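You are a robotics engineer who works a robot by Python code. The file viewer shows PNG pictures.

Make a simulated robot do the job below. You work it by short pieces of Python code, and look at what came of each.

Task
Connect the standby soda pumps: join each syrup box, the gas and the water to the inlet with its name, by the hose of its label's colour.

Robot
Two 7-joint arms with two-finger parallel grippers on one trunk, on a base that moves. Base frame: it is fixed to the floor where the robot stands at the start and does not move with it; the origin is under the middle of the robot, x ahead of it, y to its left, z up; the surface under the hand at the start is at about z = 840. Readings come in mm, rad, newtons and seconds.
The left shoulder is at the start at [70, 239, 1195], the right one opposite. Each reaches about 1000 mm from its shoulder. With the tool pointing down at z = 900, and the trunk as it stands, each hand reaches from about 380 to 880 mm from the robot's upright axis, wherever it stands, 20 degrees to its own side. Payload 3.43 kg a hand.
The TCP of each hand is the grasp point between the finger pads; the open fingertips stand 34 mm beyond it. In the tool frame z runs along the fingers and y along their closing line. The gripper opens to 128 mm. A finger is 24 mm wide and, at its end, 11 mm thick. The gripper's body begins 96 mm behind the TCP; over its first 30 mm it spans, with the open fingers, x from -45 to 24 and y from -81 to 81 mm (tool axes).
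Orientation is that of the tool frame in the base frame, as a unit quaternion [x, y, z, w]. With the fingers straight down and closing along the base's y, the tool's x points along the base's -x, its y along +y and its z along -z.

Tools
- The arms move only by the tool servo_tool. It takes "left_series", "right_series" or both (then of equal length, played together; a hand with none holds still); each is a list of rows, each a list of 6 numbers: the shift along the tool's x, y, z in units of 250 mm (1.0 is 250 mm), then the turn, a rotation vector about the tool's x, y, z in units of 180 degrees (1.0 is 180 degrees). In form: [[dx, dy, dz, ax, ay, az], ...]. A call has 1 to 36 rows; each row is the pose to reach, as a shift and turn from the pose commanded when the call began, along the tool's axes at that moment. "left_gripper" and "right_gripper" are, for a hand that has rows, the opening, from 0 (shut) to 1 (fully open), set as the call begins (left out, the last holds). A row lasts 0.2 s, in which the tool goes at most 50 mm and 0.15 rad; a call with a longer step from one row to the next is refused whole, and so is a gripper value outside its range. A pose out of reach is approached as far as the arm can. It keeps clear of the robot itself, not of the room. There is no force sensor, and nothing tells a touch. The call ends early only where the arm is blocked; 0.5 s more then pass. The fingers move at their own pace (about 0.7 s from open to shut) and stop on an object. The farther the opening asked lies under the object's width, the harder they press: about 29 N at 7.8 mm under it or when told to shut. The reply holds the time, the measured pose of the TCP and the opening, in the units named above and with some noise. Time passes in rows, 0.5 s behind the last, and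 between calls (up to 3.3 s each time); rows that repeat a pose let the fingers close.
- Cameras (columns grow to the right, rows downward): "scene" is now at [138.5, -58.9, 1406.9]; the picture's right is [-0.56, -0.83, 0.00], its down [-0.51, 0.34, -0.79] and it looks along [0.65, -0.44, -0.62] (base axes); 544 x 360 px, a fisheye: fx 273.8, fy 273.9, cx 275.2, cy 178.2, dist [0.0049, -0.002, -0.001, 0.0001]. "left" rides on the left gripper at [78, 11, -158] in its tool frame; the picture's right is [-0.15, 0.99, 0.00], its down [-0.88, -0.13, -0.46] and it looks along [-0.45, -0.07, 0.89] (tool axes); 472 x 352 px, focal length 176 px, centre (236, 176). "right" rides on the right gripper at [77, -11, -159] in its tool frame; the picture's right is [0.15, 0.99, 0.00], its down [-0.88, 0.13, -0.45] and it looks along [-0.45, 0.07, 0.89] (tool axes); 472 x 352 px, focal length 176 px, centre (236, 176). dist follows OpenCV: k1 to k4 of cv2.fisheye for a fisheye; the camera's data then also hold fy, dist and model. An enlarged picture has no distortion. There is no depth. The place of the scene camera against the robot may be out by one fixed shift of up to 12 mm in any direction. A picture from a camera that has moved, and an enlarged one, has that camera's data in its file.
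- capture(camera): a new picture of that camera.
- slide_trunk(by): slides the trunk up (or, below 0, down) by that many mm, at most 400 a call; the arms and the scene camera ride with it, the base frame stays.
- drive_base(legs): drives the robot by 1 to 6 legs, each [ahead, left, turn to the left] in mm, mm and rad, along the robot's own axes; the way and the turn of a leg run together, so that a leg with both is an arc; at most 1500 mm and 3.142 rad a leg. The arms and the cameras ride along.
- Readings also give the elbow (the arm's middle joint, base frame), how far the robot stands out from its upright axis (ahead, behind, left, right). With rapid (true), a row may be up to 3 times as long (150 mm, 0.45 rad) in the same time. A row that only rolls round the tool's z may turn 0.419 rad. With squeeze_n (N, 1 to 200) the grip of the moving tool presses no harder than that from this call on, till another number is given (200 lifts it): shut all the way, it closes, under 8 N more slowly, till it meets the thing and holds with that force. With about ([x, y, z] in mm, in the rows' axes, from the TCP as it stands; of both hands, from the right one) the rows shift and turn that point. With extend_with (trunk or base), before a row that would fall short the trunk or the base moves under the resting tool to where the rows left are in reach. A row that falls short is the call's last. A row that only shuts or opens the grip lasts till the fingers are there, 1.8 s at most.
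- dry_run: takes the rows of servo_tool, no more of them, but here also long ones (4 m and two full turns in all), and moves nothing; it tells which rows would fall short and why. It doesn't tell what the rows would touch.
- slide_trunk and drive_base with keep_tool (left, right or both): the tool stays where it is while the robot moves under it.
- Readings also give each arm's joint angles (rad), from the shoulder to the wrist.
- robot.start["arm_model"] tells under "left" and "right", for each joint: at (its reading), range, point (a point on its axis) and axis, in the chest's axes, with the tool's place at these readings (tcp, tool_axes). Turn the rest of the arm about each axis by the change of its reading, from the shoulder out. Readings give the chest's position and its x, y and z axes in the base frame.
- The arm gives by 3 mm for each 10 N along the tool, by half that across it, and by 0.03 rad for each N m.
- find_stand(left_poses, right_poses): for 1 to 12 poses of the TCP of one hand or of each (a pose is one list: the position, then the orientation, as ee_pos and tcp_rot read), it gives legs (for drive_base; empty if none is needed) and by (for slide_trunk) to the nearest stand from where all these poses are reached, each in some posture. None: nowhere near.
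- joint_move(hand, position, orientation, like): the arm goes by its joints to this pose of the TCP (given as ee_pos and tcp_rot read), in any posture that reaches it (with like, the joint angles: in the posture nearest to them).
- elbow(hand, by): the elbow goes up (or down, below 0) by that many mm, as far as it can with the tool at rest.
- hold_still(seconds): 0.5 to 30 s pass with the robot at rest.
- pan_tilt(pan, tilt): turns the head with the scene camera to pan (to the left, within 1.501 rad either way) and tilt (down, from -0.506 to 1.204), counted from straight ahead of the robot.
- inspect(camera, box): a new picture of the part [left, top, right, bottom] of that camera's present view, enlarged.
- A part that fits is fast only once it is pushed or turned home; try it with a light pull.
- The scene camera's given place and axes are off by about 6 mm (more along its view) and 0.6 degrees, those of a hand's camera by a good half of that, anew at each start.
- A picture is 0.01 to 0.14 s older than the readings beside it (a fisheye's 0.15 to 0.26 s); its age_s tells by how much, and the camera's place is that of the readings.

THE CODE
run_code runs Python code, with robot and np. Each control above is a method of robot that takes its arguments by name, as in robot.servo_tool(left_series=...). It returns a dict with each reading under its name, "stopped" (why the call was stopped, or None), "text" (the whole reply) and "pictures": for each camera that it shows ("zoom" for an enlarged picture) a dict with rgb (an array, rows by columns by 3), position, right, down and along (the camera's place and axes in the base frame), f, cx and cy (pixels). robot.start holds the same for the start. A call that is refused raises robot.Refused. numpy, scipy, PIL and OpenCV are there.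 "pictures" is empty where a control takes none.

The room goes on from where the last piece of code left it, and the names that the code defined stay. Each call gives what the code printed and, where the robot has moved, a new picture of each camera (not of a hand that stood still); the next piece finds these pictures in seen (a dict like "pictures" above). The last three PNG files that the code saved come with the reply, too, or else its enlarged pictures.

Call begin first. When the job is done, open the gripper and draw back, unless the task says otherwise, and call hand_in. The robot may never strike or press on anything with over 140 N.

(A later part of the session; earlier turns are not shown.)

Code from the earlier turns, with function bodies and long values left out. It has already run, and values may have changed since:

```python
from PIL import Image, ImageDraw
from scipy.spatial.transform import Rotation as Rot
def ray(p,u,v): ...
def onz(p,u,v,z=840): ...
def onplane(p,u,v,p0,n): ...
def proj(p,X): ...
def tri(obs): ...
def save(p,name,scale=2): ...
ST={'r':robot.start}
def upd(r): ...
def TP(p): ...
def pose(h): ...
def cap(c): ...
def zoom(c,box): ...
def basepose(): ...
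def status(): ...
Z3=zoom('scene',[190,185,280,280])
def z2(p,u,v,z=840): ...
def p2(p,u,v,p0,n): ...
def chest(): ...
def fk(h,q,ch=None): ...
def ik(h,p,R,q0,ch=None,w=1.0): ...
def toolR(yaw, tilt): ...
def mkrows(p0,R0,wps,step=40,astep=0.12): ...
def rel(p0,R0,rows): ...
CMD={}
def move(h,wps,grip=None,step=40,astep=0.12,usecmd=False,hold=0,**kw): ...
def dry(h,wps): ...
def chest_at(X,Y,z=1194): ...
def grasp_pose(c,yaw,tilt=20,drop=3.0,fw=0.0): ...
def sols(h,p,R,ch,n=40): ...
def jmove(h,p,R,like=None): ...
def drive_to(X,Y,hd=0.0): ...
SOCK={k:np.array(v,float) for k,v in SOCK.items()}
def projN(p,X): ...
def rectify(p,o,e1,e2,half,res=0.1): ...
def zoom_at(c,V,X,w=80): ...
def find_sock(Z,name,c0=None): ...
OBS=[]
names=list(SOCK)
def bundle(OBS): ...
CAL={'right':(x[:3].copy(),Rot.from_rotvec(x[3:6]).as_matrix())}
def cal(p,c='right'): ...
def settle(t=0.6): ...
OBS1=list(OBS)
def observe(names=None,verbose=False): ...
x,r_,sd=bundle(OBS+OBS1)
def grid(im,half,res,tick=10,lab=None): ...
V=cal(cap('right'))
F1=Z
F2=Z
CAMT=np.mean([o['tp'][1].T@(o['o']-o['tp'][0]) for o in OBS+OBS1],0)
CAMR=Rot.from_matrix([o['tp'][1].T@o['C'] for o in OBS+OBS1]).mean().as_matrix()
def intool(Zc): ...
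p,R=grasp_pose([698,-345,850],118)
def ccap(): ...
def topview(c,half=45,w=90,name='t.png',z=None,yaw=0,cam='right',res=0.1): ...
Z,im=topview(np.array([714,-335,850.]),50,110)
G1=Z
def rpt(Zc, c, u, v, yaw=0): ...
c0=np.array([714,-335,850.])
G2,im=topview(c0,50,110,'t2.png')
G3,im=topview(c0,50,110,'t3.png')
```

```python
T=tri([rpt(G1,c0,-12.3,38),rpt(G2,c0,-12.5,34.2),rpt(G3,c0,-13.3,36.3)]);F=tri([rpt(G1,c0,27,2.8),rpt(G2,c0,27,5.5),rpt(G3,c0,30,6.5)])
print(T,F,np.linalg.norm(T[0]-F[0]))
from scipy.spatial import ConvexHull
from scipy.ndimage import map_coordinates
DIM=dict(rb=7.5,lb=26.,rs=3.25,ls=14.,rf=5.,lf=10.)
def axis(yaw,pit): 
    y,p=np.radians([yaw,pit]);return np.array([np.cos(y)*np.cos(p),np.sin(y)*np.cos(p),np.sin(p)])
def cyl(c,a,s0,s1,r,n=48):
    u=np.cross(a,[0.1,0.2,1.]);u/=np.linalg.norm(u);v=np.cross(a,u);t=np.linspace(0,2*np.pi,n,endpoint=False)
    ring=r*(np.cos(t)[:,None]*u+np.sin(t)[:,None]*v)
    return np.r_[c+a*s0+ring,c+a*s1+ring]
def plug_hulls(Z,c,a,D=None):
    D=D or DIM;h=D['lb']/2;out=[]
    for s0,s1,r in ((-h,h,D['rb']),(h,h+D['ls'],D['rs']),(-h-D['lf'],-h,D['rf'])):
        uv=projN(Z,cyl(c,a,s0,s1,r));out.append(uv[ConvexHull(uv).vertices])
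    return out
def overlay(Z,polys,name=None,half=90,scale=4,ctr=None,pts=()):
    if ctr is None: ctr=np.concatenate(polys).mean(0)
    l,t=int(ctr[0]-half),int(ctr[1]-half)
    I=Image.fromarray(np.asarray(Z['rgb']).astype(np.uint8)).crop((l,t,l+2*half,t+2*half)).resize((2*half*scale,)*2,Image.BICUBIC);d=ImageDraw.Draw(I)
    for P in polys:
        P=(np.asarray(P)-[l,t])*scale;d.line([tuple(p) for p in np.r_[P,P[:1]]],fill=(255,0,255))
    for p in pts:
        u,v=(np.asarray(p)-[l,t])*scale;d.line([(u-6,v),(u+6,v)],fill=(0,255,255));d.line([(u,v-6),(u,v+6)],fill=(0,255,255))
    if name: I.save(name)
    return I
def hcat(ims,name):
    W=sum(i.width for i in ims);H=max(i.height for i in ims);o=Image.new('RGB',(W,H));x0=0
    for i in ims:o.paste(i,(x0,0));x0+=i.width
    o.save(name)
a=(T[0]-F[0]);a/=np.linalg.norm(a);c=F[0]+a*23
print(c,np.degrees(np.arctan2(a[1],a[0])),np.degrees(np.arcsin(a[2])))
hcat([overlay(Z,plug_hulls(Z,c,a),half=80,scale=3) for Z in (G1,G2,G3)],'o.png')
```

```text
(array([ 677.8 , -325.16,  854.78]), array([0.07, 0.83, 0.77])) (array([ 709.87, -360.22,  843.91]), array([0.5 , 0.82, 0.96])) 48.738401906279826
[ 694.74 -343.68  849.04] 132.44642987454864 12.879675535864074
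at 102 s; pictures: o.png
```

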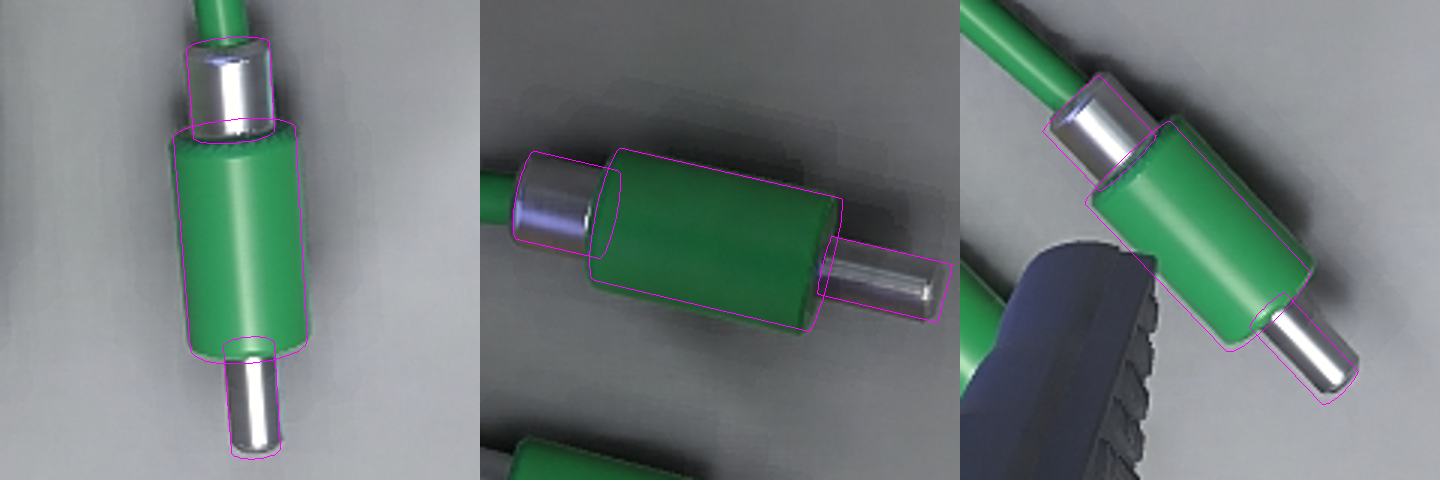

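```python
DIM.update(rb=7.7,lb=25.,rs=3.15,ls=14.,rf=5.2,lf=10.)
def lowest(p,R): return min((p+R@np.array([sx*12,0,34.]))[2] for sx in(-1,1))
p,R=grasp_pose([645,-440,850],100,20,drop=0)
move('right',[(p+[0,0,30],R),(p,R,10)],grip=20,usecmd=True);settle()
for i in range(10):
    pc,Rc=CMD['right'];pm,Rm=pose('right')
    print(round(lowest(pc,Rc),2),round(lowest(pm,Rm),2),pm-pc)
    if i==0: d0=(pm-pc)[2]
    if (pm-pc)[2]-d0>1.6: break
    move('right',[(pc-[0,0,1.0],Rc)],usecmd=True)
move('right',[(CMD['right'][0]+[0,0,60],None)],usecmd=True)
```

```text
845.9 844.05 [ 0.81 -1.6  -1.85]
844.9 843.95 [-0.07 -1.79 -0.95]
OFF by [ 0.38 -2.92 -1.05] 0.27
time: 105.9
left_ee_pos: [623.0, -173.6, 1330.7]
left_tcp_rot: [0.105, 0.994, -0.001, 0.0]
left_gripper_width: 127.9
left_joint angles: [2.48, 0.817, -1.983, 1.356, -1.038, 1.967, -2.63]
left_elbow: [368.8, 4.9, 1424.0]
right_ee_pos: [539.9, -578.0, 878.9]
right_tcp_rot: [-0.686, 0.707, 0.119, 0.124
843.9 842.85 [ 0.38 -2.92 -1.05]
842.9 842.45 [-0.01 -2.08 -0.45]
841.9 841.75 [-0.48 -1.77 -0.15]
at 108 s; pictures: scene, right
```

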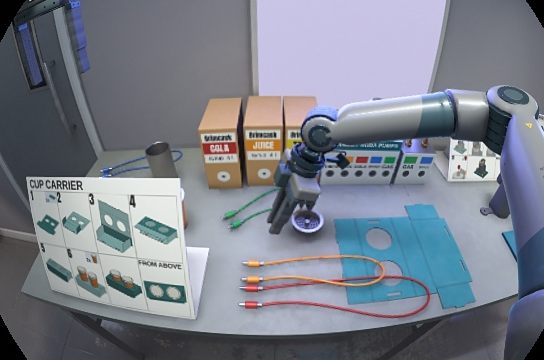

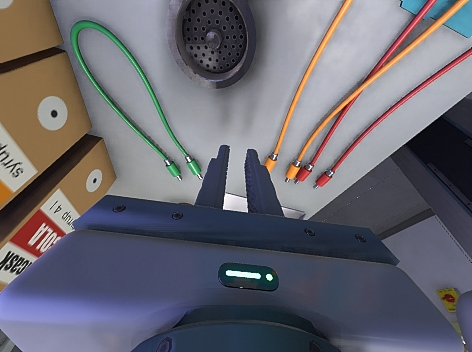

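```python
def campose():
    V=cap('right');C=np.array([V['right'],V['down'],V['along']]).T
    U,_,Vt=np.linalg.svd(C@CAMR.T);R=U@Vt
    return V['position']-R@CAMT,R
_move=move
def move(h,wps,grip=None,step=40,astep=0.12,usecmd=True,hold=0,tol=5,**kw):
    p0,R0=CMD[h] if (usecmd and h in CMD) else pose(h)
    rows=mkrows(p0,R0,wps,step,astep); rows+= [rows[-1]]*hold
    while rows:
        ch,rows=rows[:34],rows[34:]
        a={h+'_series':rel(p0,R0,ch)}
        if grip is not None: a[h+'_gripper']=float(grip)/128
        r=upd(robot.servo_tool(**a,**kw))
        p0,R0=ch[-1]; CMD[h]=(p0,R0)
        if r['stopped']: CMD.pop(h); print(r['text'][:400]); return r
    p,R=pose(h); e=np.linalg.norm(p-p0); ea=np.degrees(np.linalg.norm(Rot.from_matrix(R.T@R0).as_rotvec()))
    if e>tol or ea>2: print('OFF by',p-p0,round(ea,2))
    return r
p,R=grasp_pose([645,-440,850],100,20,drop=0)
move('right',[(p+[0,0,5],R,20),(p,R,3)]);settle()
ds=[]
for i in range(11):
    pc,Rc=CMD['right'];pm,Rm=pose('right');pk,Rk=campose()
    print(round(lowest(pc,Rc),2),round(lowest(pm,Rm),2),round(lowest(pk,Rk),2),pm-pc,pk-pc)
    ds.append(((pm-pc)[2]+(pk-pc)[2])/2)
    if i>3 and ds[-1]-np.mean(ds[:3])>2.0: break
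    move('right',[(pc-[0,0,1.0],Rc)])
move('right',[(CMD['right'][0]+[0,0,60],None)])
```

```text
845.9 845.35 844.08 [-0.85 -2.46 -0.55] [-0.87 -3.44 -1.81]
844.9 842.95 844.8 [-0.4  -2.17 -1.95] [ 0.1  -0.55 -0.09]
843.9 843.25 842.11 [ 0.21 -2.14 -0.65] [ 0.32 -1.51 -1.78]
842.9 842.95 841.81 [ 0.23 -2.24  0.05] [ 0.35 -1.61 -1.09]
841.9 841.35 842.48 [ 0.33 -2.22 -0.55] [-0.32 -0.57  0.59]
840.9 841.05 842.18 [ 0.43 -2.2   0.15] [-0.19 -0.64  1.29]
839.9 839.25 840.79 [-0.16 -2.32 -0.65] [-0.21 -1.55  0.9 ]
838.9 839.25 840.82 [-0.14 -2.42  0.35] [-0.13 -1.51  1.93]
at 114 s; pictures: scene
```

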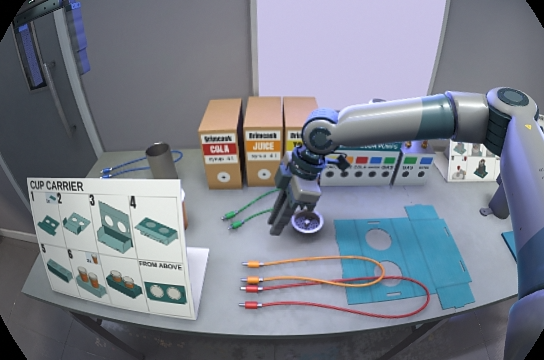

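```python
TZ=840.0
def sync(h='right'):
    settle(0.5);pm,Rm=pose(h);pk,Rk=campose()
    CMD[h]=((pm+pk)/2,Rot.from_matrix([Rm,Rk]).mean().as_matrix());return CMD[h]
cg=np.array([694.7,-343.7,850.3])
p,R=grasp_pose(cg,132.4,27,drop=3.5,fw=-1.5)
print(p,lowest(p,R))
sync()
move('right',[(p+[0,0,70],R),(p+[0,0,22],R,15)],grip=30);sync()
move('right',[(p+[0,0,20],R)]);settle()
status()
Z,im=topview(cg,35,80,'t.png',yaw=132.4)
```

```text
[ 706.12 -356.21  877.09] 841.3521140031254
left [ 643.87  -41.03 1330.9 ] x [-1.0, 0.003, -0.0] z [0.0, -0.002, -1.0] w 127.9 q [2.477, 0.826, -1.984, 1.379, -1.04, 1.953, -2.62] elb [ 357.34   87.49 1427.1 ]
right [ 707.82 -356.94  895.9 ] x [0.603, -0.66, -0.448] z [-0.302, 0.331, -0.894] w 29.9 q [1.536, 0.138, -1.742, 1.213, 2.056, -1.258, -1.344] elb [ 594.6  -712.28 1167.4 ]
base [88.293, -449.963, 0.006] chest z 1189.8 t 118.4
at 118 s; pictures: scene, right, t.png
```

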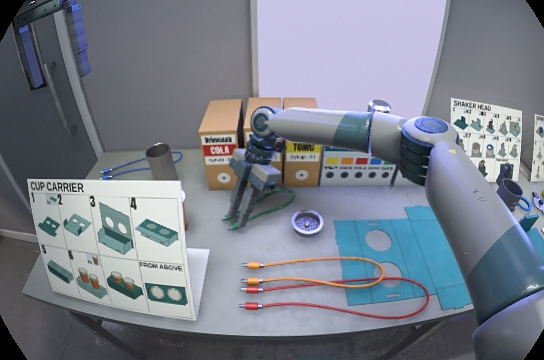

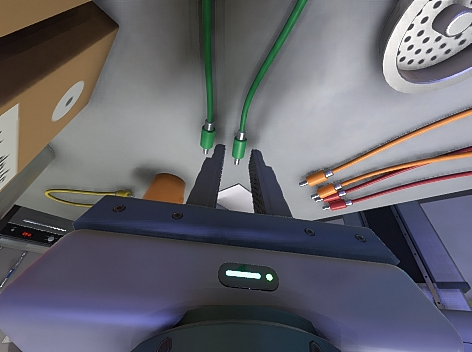

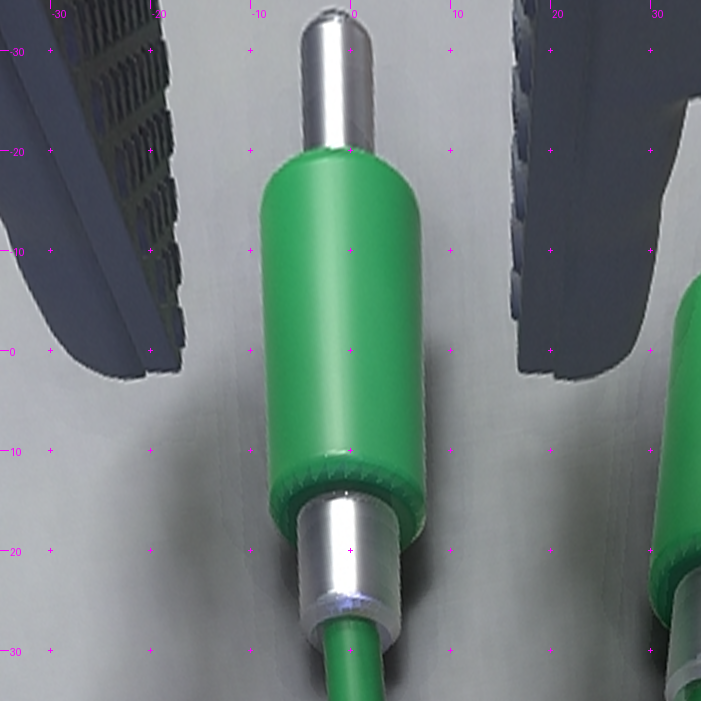

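```python
p,R=grasp_pose(cg+[-0.4,-0.4,0],133.5,27,drop=3.5,fw=-1.5)
move('right',[(p,R,5)],hold=1)
print(pose('right')[0]-p)
move('right',[(p,R)],grip=0,hold=4)
print(ST['r']['right_gripper_width'])
H0=cal(zoom('right',[197,125,277,185]))
move('right',[(p+[0,0,50],R,10)]);settle()
H1=cal(zoom('right',[197,125,277,185]))
save(H0,'h0.png',2);save(H1,'h1.png',2);status()
```

```text
[ 0.69 -1.31  0.51]
14.7
left [ 643.87  -41.03 1330.9 ] x [-1.0, 0.003, -0.0] z [0.0, -0.002, -1.0] w 127.9 q [2.477, 0.824, -1.984, 1.377, -1.04, 1.955, -2.62] elb [ 359.79   87.5  1429.1 ]
right [ 708.79 -356.22  927.4 ] x [0.614, -0.646, -0.454] z [-0.314, 0.328, -0.891] w 14.7 q [1.581, 0.136, -1.733, 1.206, 2.1, -1.3, -1.361] elb [ 588.15 -710.78 1190.1 ]
base [88.293, -449.963, 0.006] chest z 1188.9 t 123.3
at 123 s; pictures: scene, right, h0.png, h1.png
```

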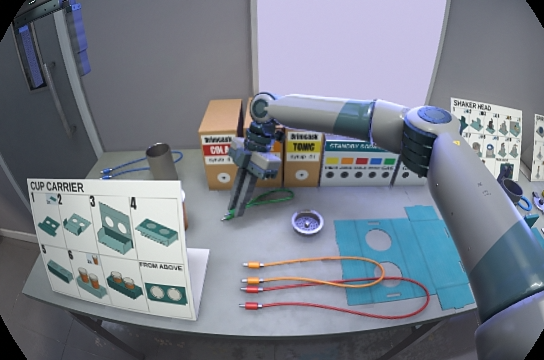

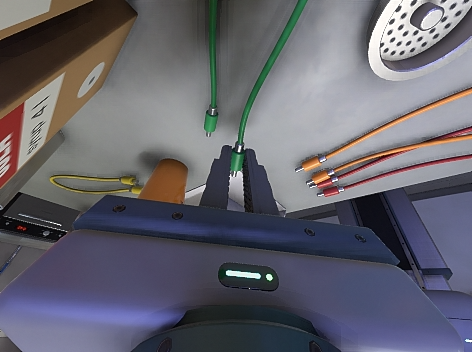

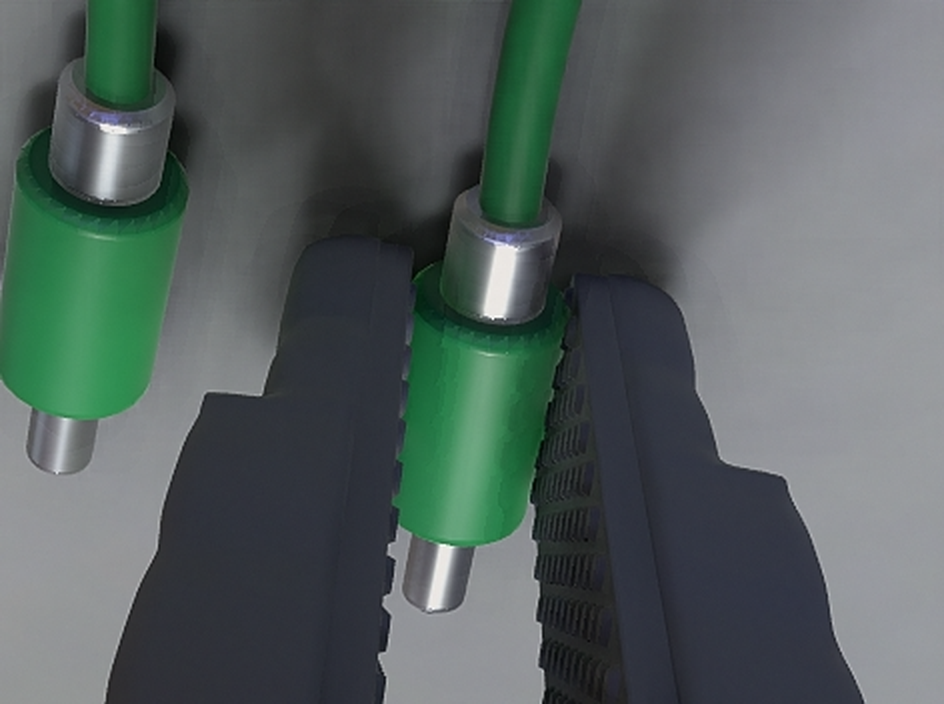

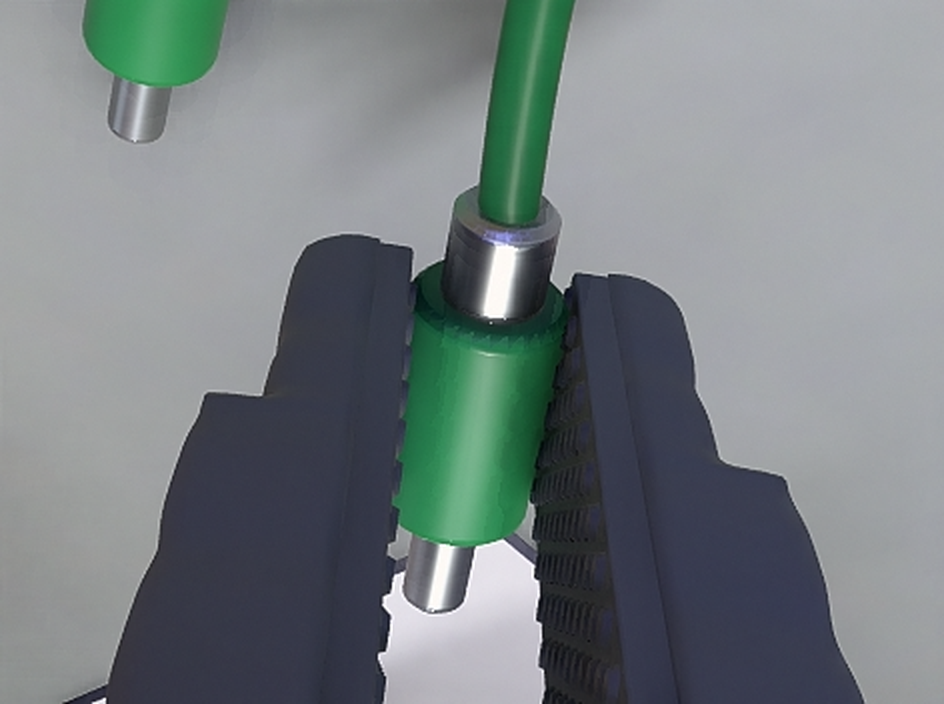

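```python
print(dry('right',[([730,-380,1100],toolR(110,20)),([720,-370,1350],toolR(90,20)),([600,-450,1370],toolR(90,20))]))
move('right',[([730,-380,1120],toolR(110,20),20)]);settle()
save(cap('scene'),'s1.png',2);status()
```

```text
every row is in reach
left [ 643.87  -41.03 1330.9 ] x [-1.0, 0.003, -0.0] z [0.0, -0.002, -1.0] w 127.9 q [2.475, 0.829, -1.986, 1.386, -1.042, 1.95, -2.618] elb [ 360.96   88.26 1430.5 ]
right [ 731.41 -378.23 1119.2 ] x [0.328, -0.88, -0.343] z [-0.123, 0.32, -0.939] w 14.7 q [1.887, 0.192, -1.689, 1.271, 2.149, -1.381, -0.876] elb [ 566.35 -736.83 1320.5 ]
base [88.293, -449.963, 0.006] chest z 1192.6 t 126.9
at 127 s; pictures: scene, right, s1.png
```

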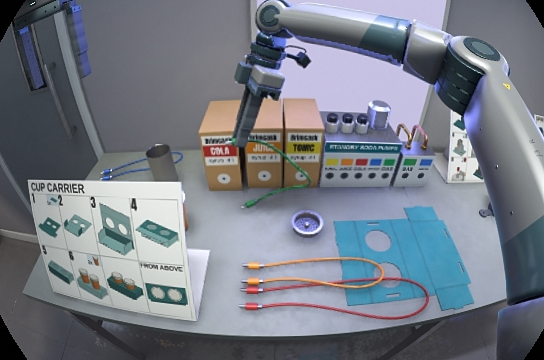

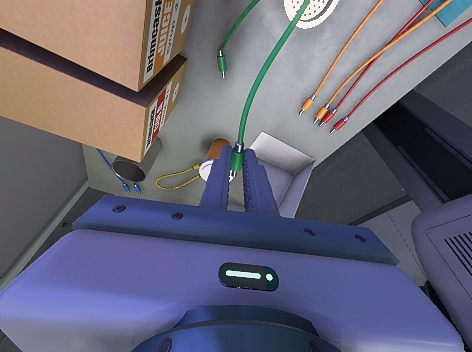

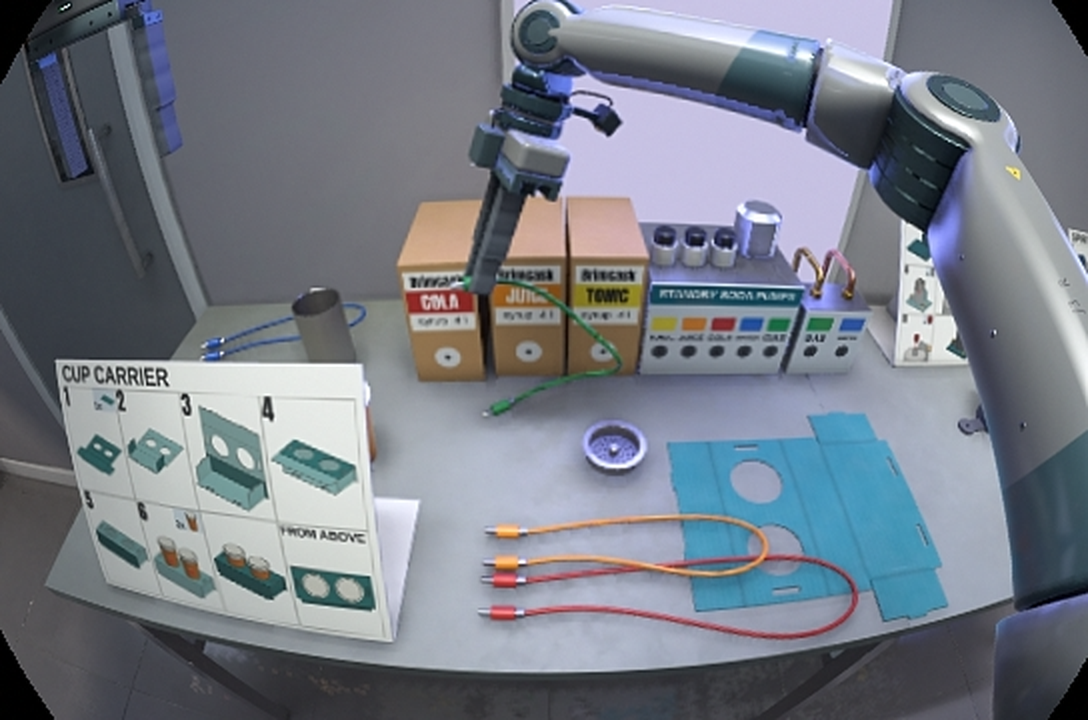

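```python
move('right',[([690,-400,1250],toolR(100,20),15),([660,-410,1370],toolR(90,20),15)]);settle(1.5)
save(cap('scene'),'s1.png',2)
move('right',[([600,-440,1370],toolR(90,20),15)]);
upd(robot.pan_tilt(pan=0.0,tilt=0.4));settle(1.5)
save(cap('scene'),'s2.png',2);status()
```

```text
left [ 643.87  -41.03 1330.9 ] x [-1.0, 0.003, -0.0] z [0.0, -0.002, -1.0] w 127.9 q [2.475, 0.826, -1.986, 1.375, -1.042, 1.953, -2.621] elb [ 357.71   88.18 1432.2 ]
right [ 601.76 -439.05 1369.9 ] x [0.002, -0.94, -0.34] z [-0.001, 0.34, -0.94] w 14.6 q [2.325, 0.358, -1.583, 1.456, 2.386, -1.55, -0.346] elb [ 463.54 -803.34 1473.3 ]
base [88.293, -449.963, 0.006] chest z 1189.6 t 139.4
at 139 s; pictures: scene, right, s1.png, s2.png
```

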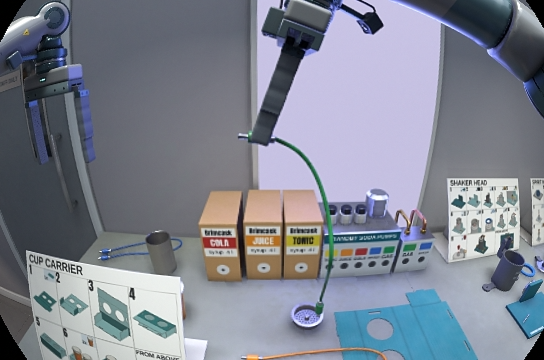

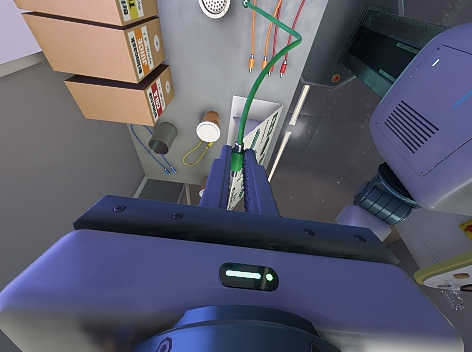

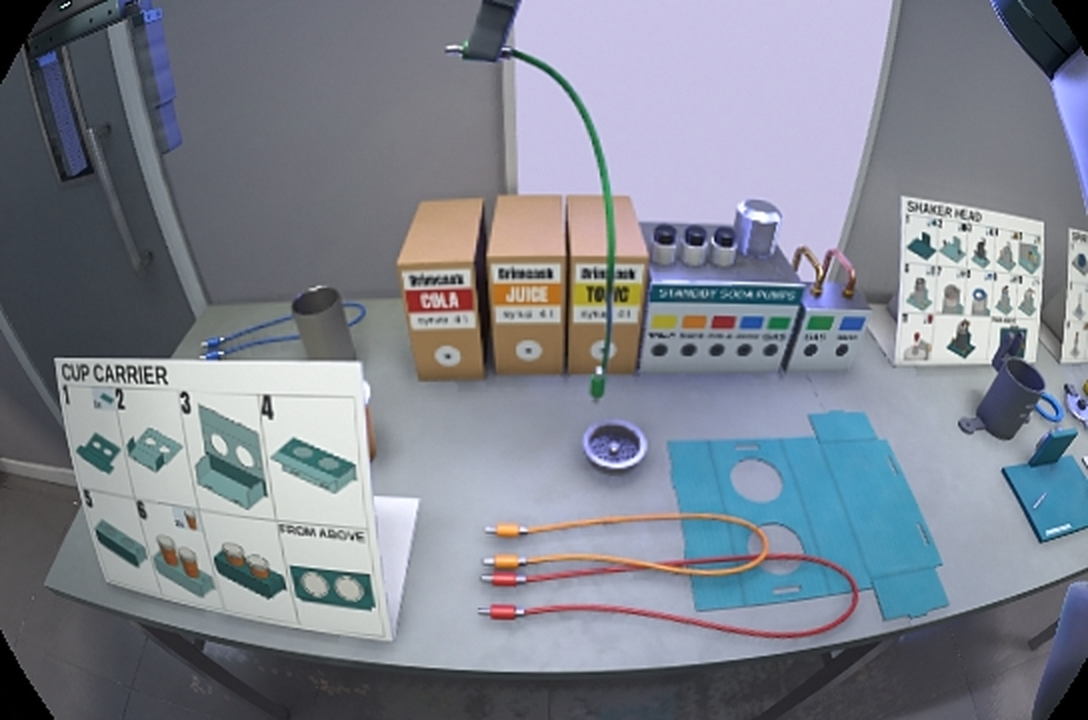

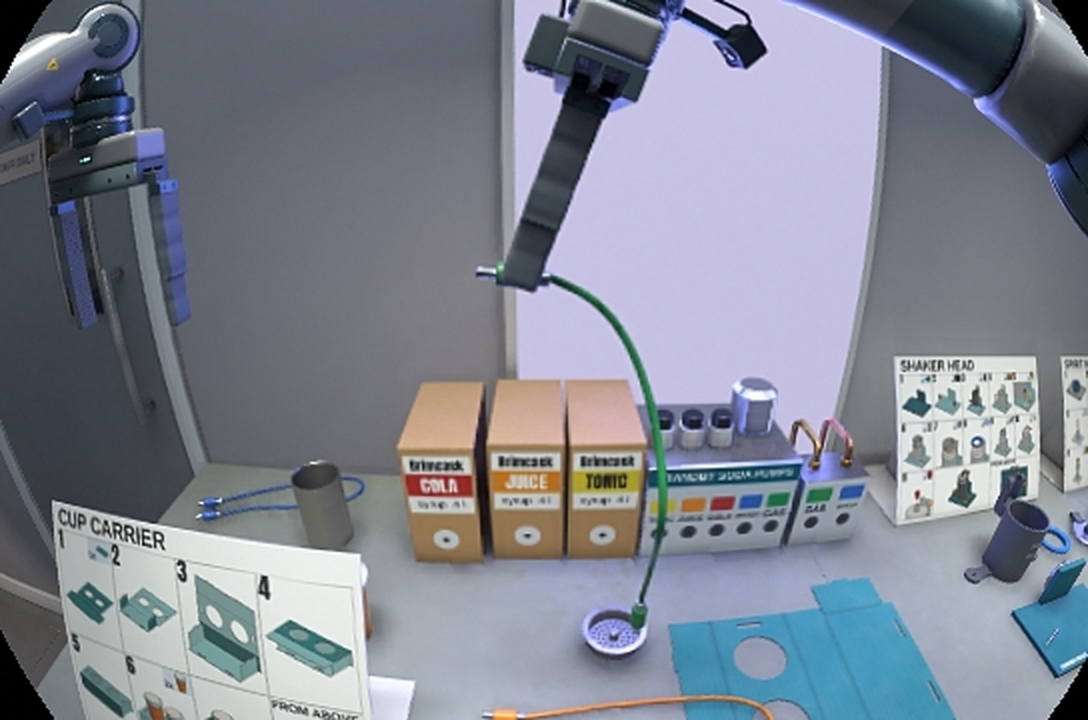

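```python
def side_view(name='sv.png',half=40,res=0.08):
    p,R=sync(); V=cap('scene'); c=p+R@np.array([0,0,30.])
    Z=zoom_at('scene',V,c,90)
    # camera in the tool frame
    q=dict(Z);q['position']=R.T@(Z['position']-p)
    for k in('right','down','along'):q[k]=R.T@Z[k]
    im=rectify(q,[0,0,30.],[1,0,0],[0,0,1],half,res)
    I=grid(im,half,res,10);I.save(name);return q,I
SV,I=side_view()
print(SV['position'],SV['f'])
HV=intool(zoom('right',[197,125,277,185]));save(HV,'h1.png',2)
```

```text
[-12.91 348.26 -57.92] 1577.2
at 140 s; pictures: scene, sv.png, h1.png
```

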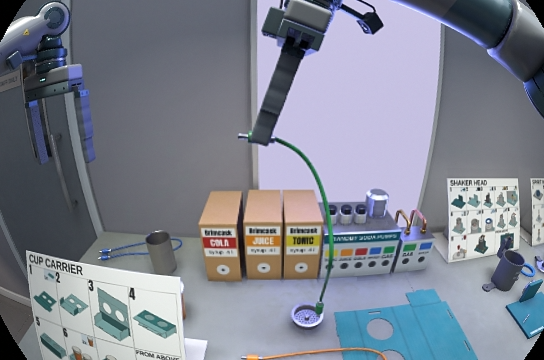

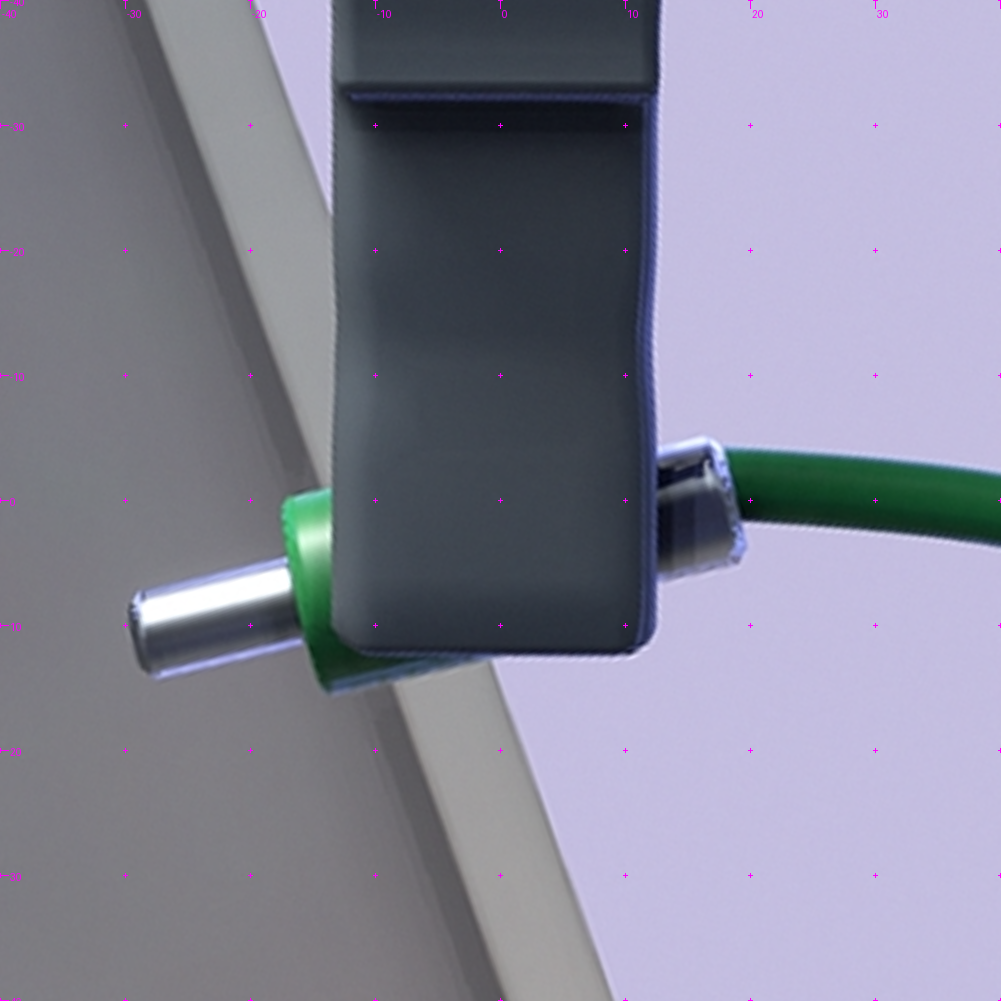

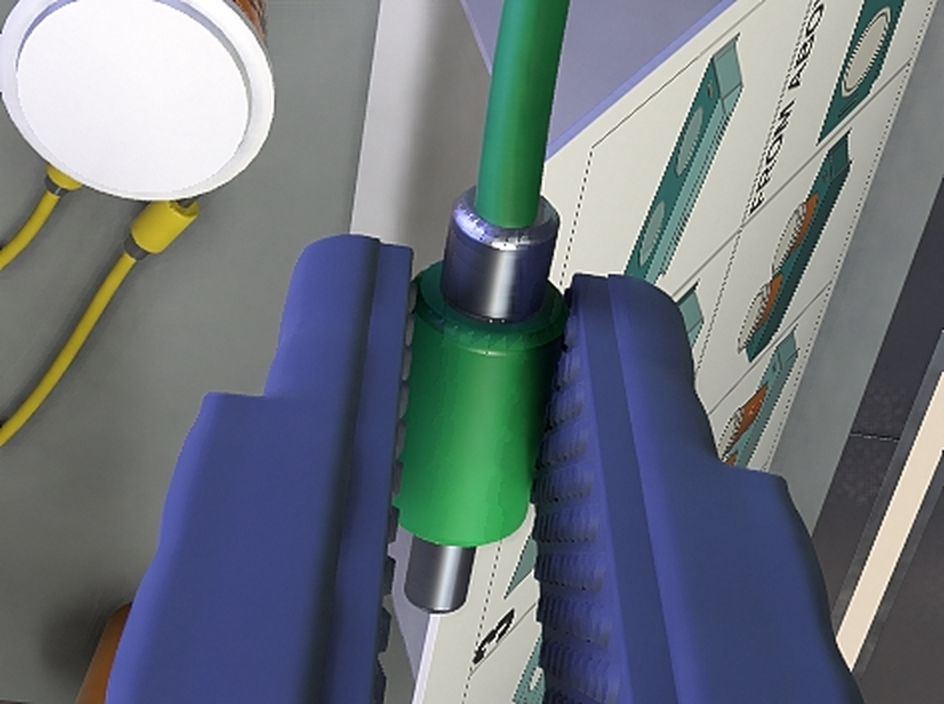

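```python
def sil_points(Z,c,a,D=None):
    # silhouette sample points and outward normals: stem sides, stem end, ferrule sides
    D=D or DIM;h=D['lb']/2;P=[];N=[];o=Z['position']
    def sides(s0,s1,r,n):
        for s_ in np.linspace(s0,s1,n):
            q=c+a*s_;w=np.cross(a,q-o);w/=np.linalg.norm(w)
            for sg in(-1,1):
                P.append(projN(Z,q+sg*r*w));d=projN(Z,q+sg*(r+1)*w)-P[-1];N.append(d/np.linalg.norm(d))
    sides(h+D['ls']-5,h+D['ls']-1,D['rs'],8); sides(-h-D['lf']+1.5,-h-4,D['rf'],8)
    q=c+a*(h+D['ls']);w=np.cross(a,q-o);w/=np.linalg.norm(w);u=np.cross(w,a)
    if u@(o-q)<0:u=-u
    for s_,r in((h+D['ls']-0.4,D['rs']-0.3),(h-0.3,D['rb']-0.3)):
        q=c+a*s_
        for t in np.radians(np.linspace(-45,45,9)):
            e=np.cos(t)*u+np.sin(t)*w;P.append(projN(Z,q+r*e));d=projN(Z,q+(r+1)*e)-P[-1];N.append(d/np.linalg.norm(d))
    return np.array(P),np.array(N)
def inhand_fit(HV,tip,fer,px_tip,px_fer):
    # move the side-view estimate onto the hand camera's rays (picks in the x2 picture)
    out=[]
    for X,px in((tip,px_tip),(fer,px_fer)):
        o,d=ray(HV,px[0]/2,px[1]/2);out.append(o+d*((np.array(X)-o)@d))
    return out
tip0=np.array([-28.1,0,36.7]);fer0=np.array([19.7,0,25.8])
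a=(tip0-fer0)/np.linalg.norm(tip0-fer0);c=fer0+a*22.5
print(projN(HV,tip0)*2,projN(HV,fer0)*2)
overlay(HV,plug_hulls(HV,c,a),'o.png',half=130,scale=4)
```

```text
[421.79 602.47] [493.01 213.5 ]
at 140 s; pictures: o.png
```

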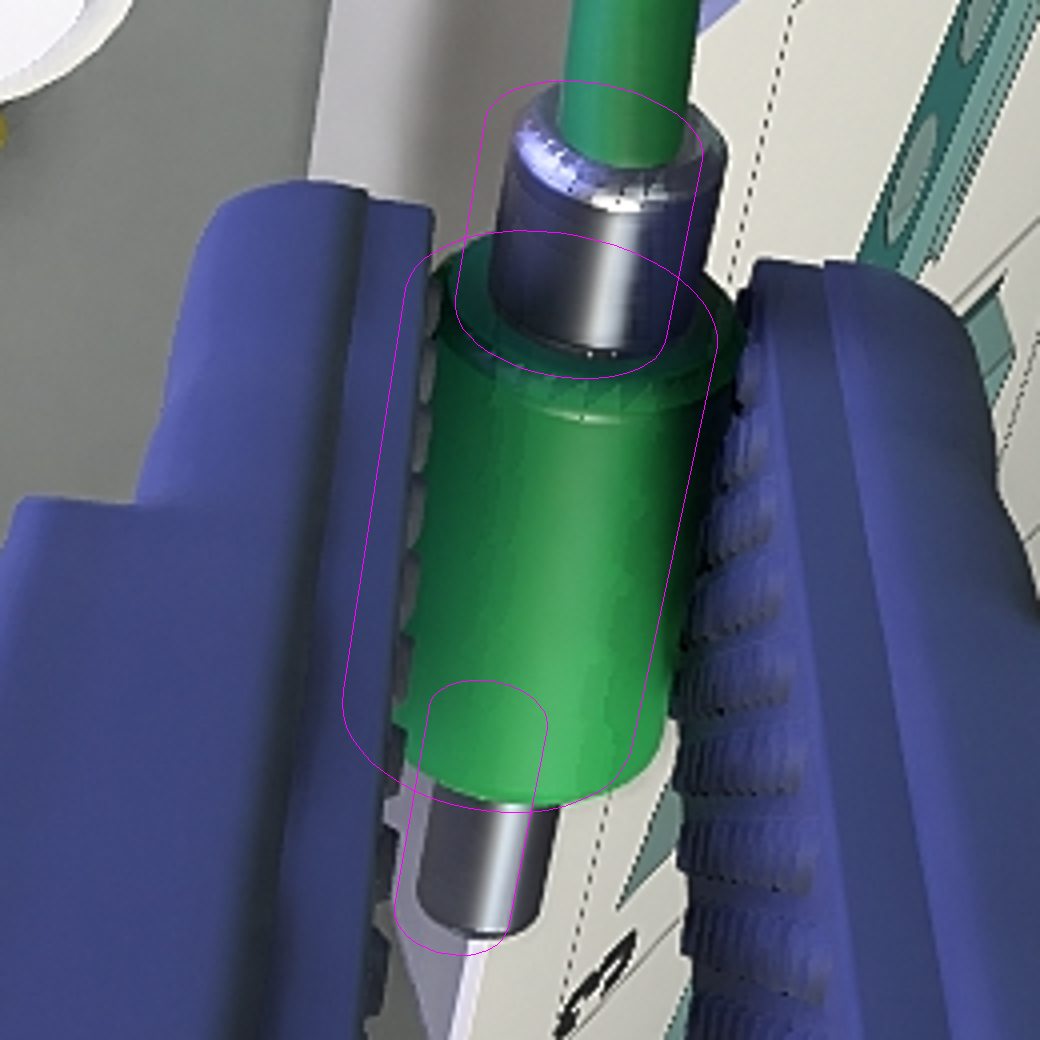

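```python
PL=dict(tip=np.array([-27.8,1.45,36.6]),fer=np.array([19.9,1.45,25.7]))
def tool_for(tipw,yaw,pitch=0.0):
    a=PL['tip']-PL['fer'];a/=np.linalg.norm(a)
    tilt=np.degrees(np.arctan2(a[2],-a[0]))+pitch; dy=np.degrees(np.arcsin(a[1]))
    R=toolR(yaw-dy,tilt); return np.array(tipw,float)-R@PL['tip'],R
p,R=tool_for([790,-790,1330],0)
print(p,R@(PL['tip']-PL['fer']))
print(dry('right',[(p,R),(p-[0,0,440],R),tool_for([875,-787,889],1)]))
upd(robot.pan_tilt(pan=-0.3,tilt=0.7))
move('right',[(p,R,20)],astep=0.08);settle(1.5)
save(cap('scene'),'s1.png',2)
move('right',[(p-[0,0,160],R,10)]);settle(1)
save(cap('scene'),'s2.png',2);status()
```

```text
[ 754.75 -791.45 1359.49] [48.93  0.    0.  ]
every row is in reach
left [ 643.95  -41.43 1331.9 ] x [-1.0, 0.003, -0.0] z [0.0, -0.002, -1.0] w 127.9 q [2.475, 0.826, -1.986, 1.375, -1.042, 1.953, -2.621] elb [ 358.14   86.13 1427.7 ]
right [ 756.51 -793.06 1201.2 ] x [-0.974, -0.006, -0.228] z [0.228, -0.004, -0.974] w 14.6 q [2.351, 0.768, -2.161, 1.539, 1.962, -1.408, 0.625] elb [ 406.9 -966.3 1406.4]
base [88.293, -449.963, 0.006] chest z 1190.3 t 154.2
at 154 s; pictures: scene, right, s1.png, s2.png
```

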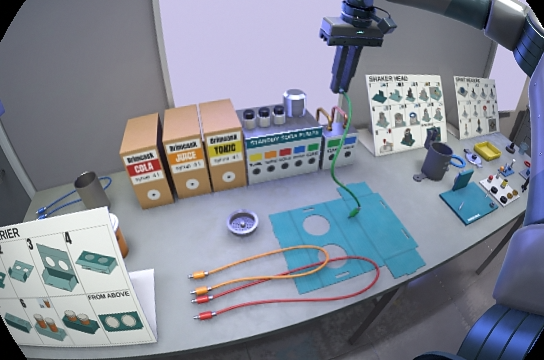

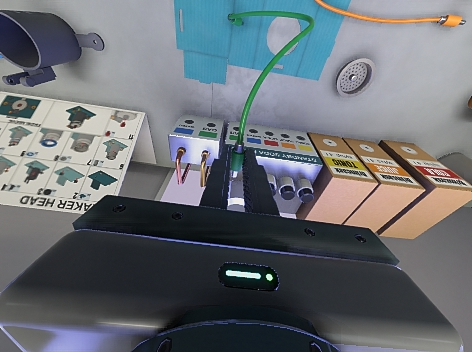

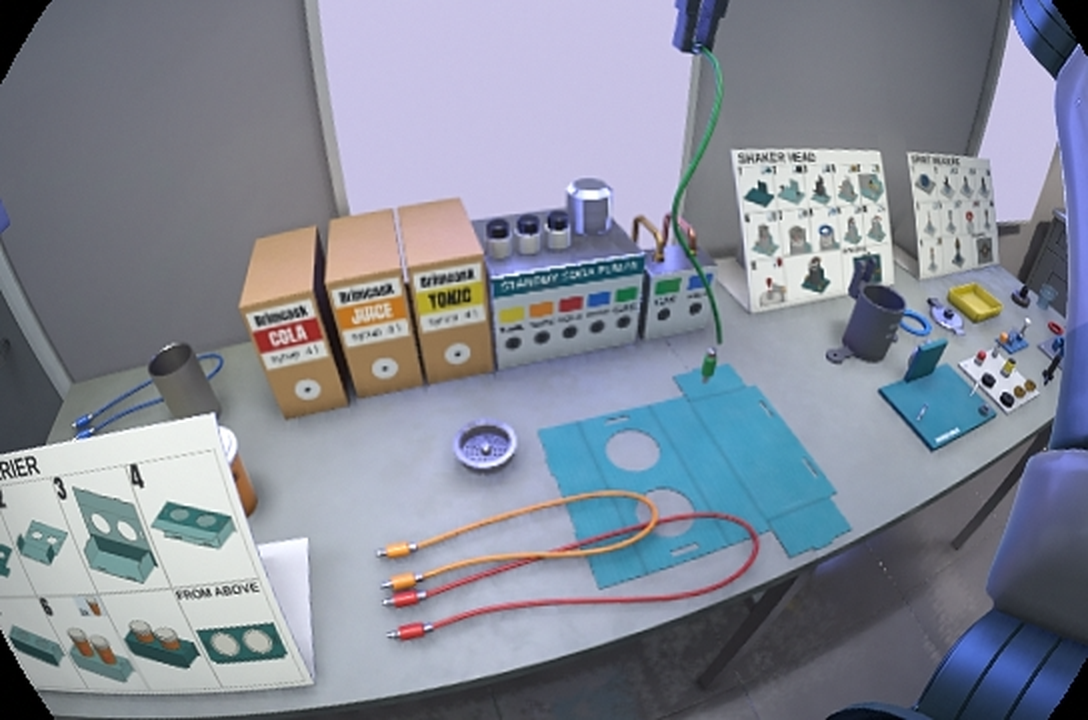

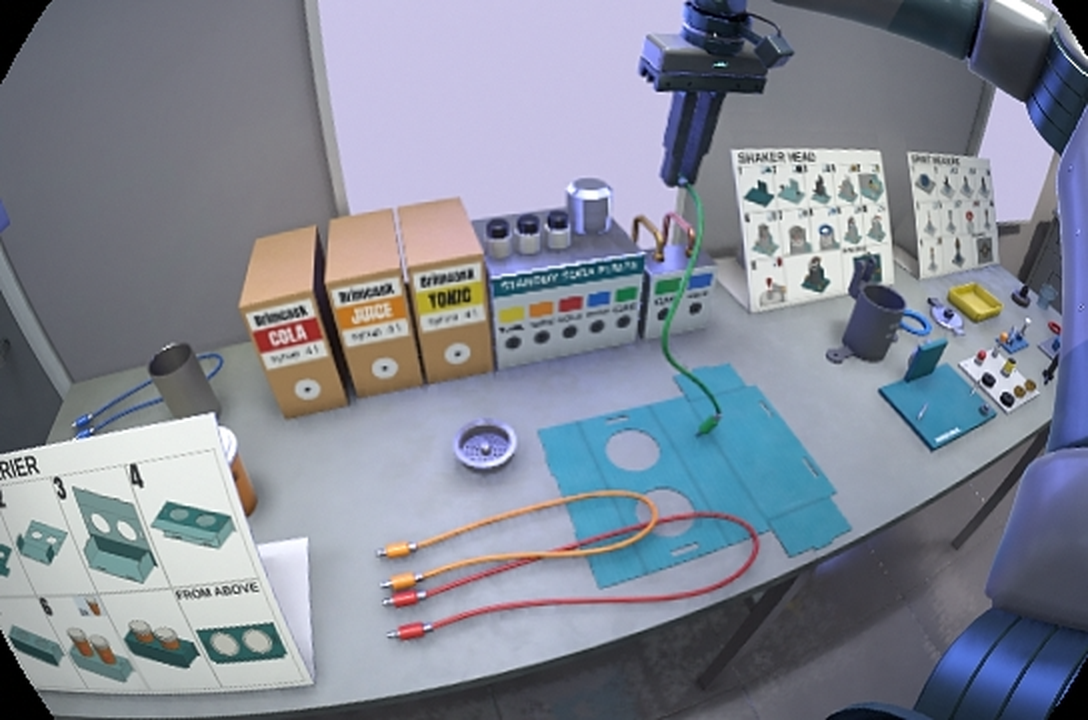

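```python
p,R=tool_for([790,-790,1040],0)
move('right',[(p,R,10)]);settle(1)
save(cap('scene'),'s1.png',2)
p,R=tool_for([810,-788,900],1)
move('right',[(p,R,10)]);settle(1)
save(cap('scene'),'s2.png',2);status()
```

```text
left [ 643.97  -41.52 1331.9 ] x [-1.0, 0.003, -0.0] z [0.0, -0.002, -1.0] w 127.9 q [2.475, 0.827, -1.986, 1.379, -1.042, 1.951, -2.621] elb [ 359.46   85.18 1427.7 ]
right [ 775.74 -792.18  930.7 ] x [-0.974, -0.022, -0.224] z [0.224, 0.002, -0.975] w 14.6 q [1.899, 0.824, -2.159, 1.662, 1.593, -1.051, 0.796] elb [ 464.55 -984.31 1271.2 ]
base [88.293, -449.963, 0.006] chest z 1191.0 t 163.2
at 163 s; pictures: scene, right, s1.png, s2.png
```

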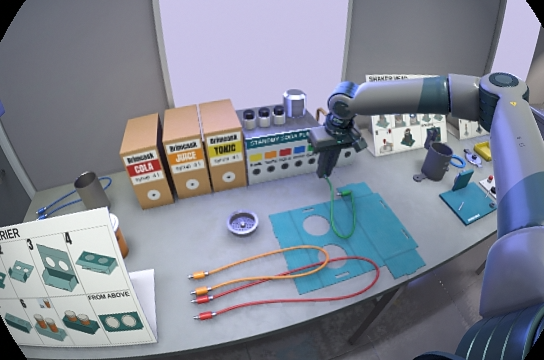

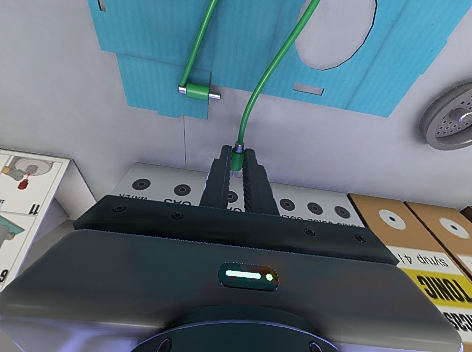

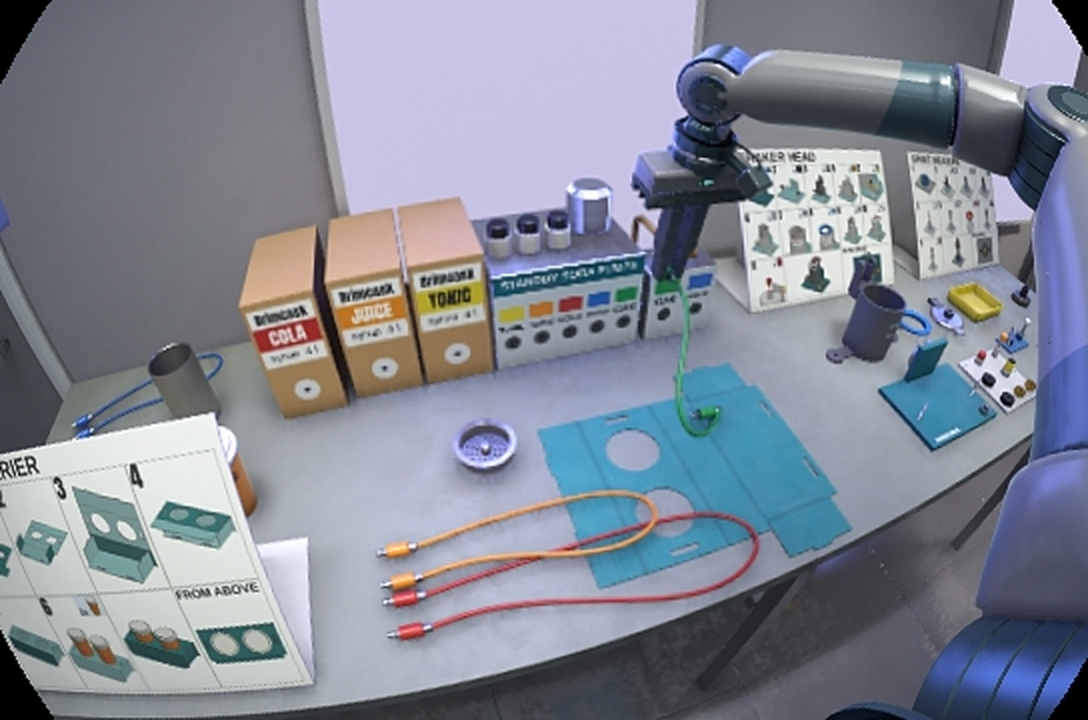

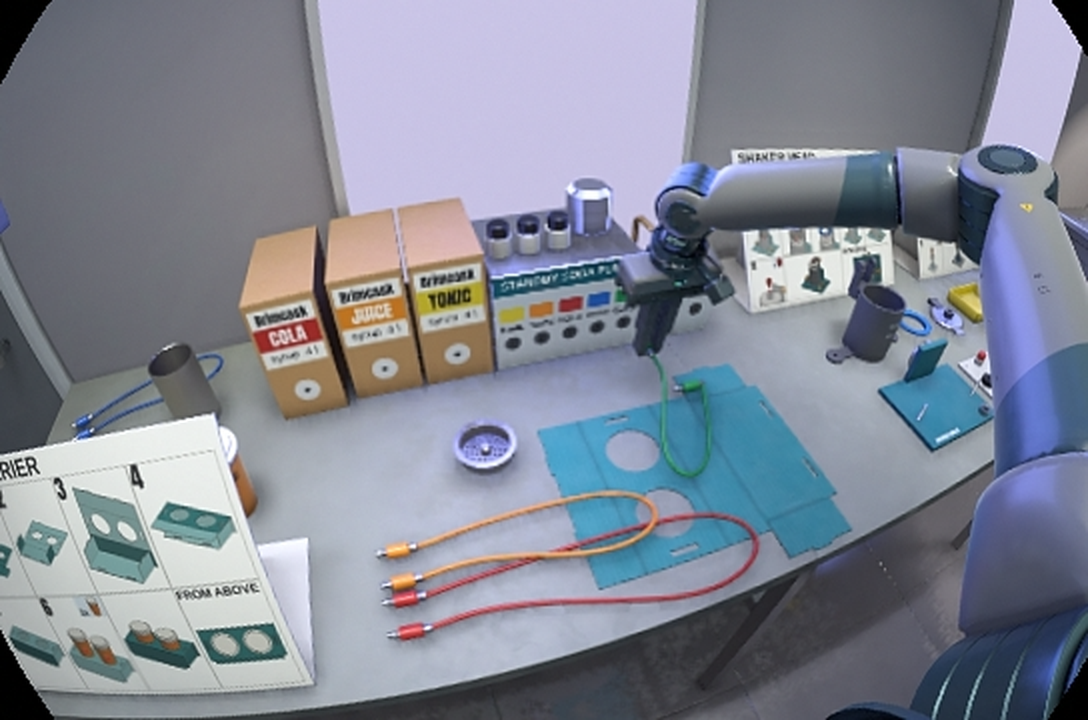

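```python
FYAW=dict(cola_b=2.5,juice_b=0.8,tonic_b=0.8,tonic=1,juice=1,cola=1,water=1,gas=1,gas_s=0.9,water_s=0.9)
def nrm(n): return axis(FYAW[n],0)
def face_view(n,name='f.png',half=16,res=0.04):
    # hand camera picture laid on the socket's face; frame tied to the filtered commanded pose
    p,R=CMD['right'];Zt=intool(zoom('right',[197,135,277,195]))
    Z=dict(Zt);Z['position']=p+R@Zt['position']
    for k in('right','down','along'):Z[k]=R@Zt[k]
    a=nrm(n);e1=np.array([a[1],-a[0],0]);e2=np.array([0,0,-1.])
    im=rectify(Z,SOCK[n],e1,e2,half,res);I=grid(im,half,res,4);d=ImageDraw.Draw(I)
    tip=p+R@PL['tip'];rel_=tip-SOCK[n]
    u,v=(rel_@e1+half)/res,(rel_@e2+half)/res;r_=4.8/res;d.ellipse([u-r_,v-r_,u+r_,v+r_],outline=(0,255,255))
    if name:I.save(name)
    print('tip rel: gap %.2f right %.2f down %.2f'%(-rel_@a,rel_@e1,rel_@e2))
    return Z,im,I
def tip_to(n,gap,off=(0,0),step=10,hold=0,grip=None):
    a=nrm(n);e1=np.array([a[1],-a[0],0]);e2=np.array([0,0,-1.])
    p,R=tool_for(SOCK[n]-gap*a+off[0]*e1+off[1]*e2,FYAW[n])
    return move('right',[(p,R,step)],hold=hold,grip=grip)
sync();tip_to('gas',20);sync();tip_to('gas',18);settle()
Z,im,I=face_view('gas')
save(Z,'h.png',2)
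print(pose('right')[0]-CMD['right'][0],campose()[0]-CMD['right'][0])
```

```text
tip rel: gap 18.00 right -0.00 down 0.00
[0.12 0.31 0.79] [-1.29  0.19  0.38]
at 167 s; pictures: scene, right, f.png, h.png
```

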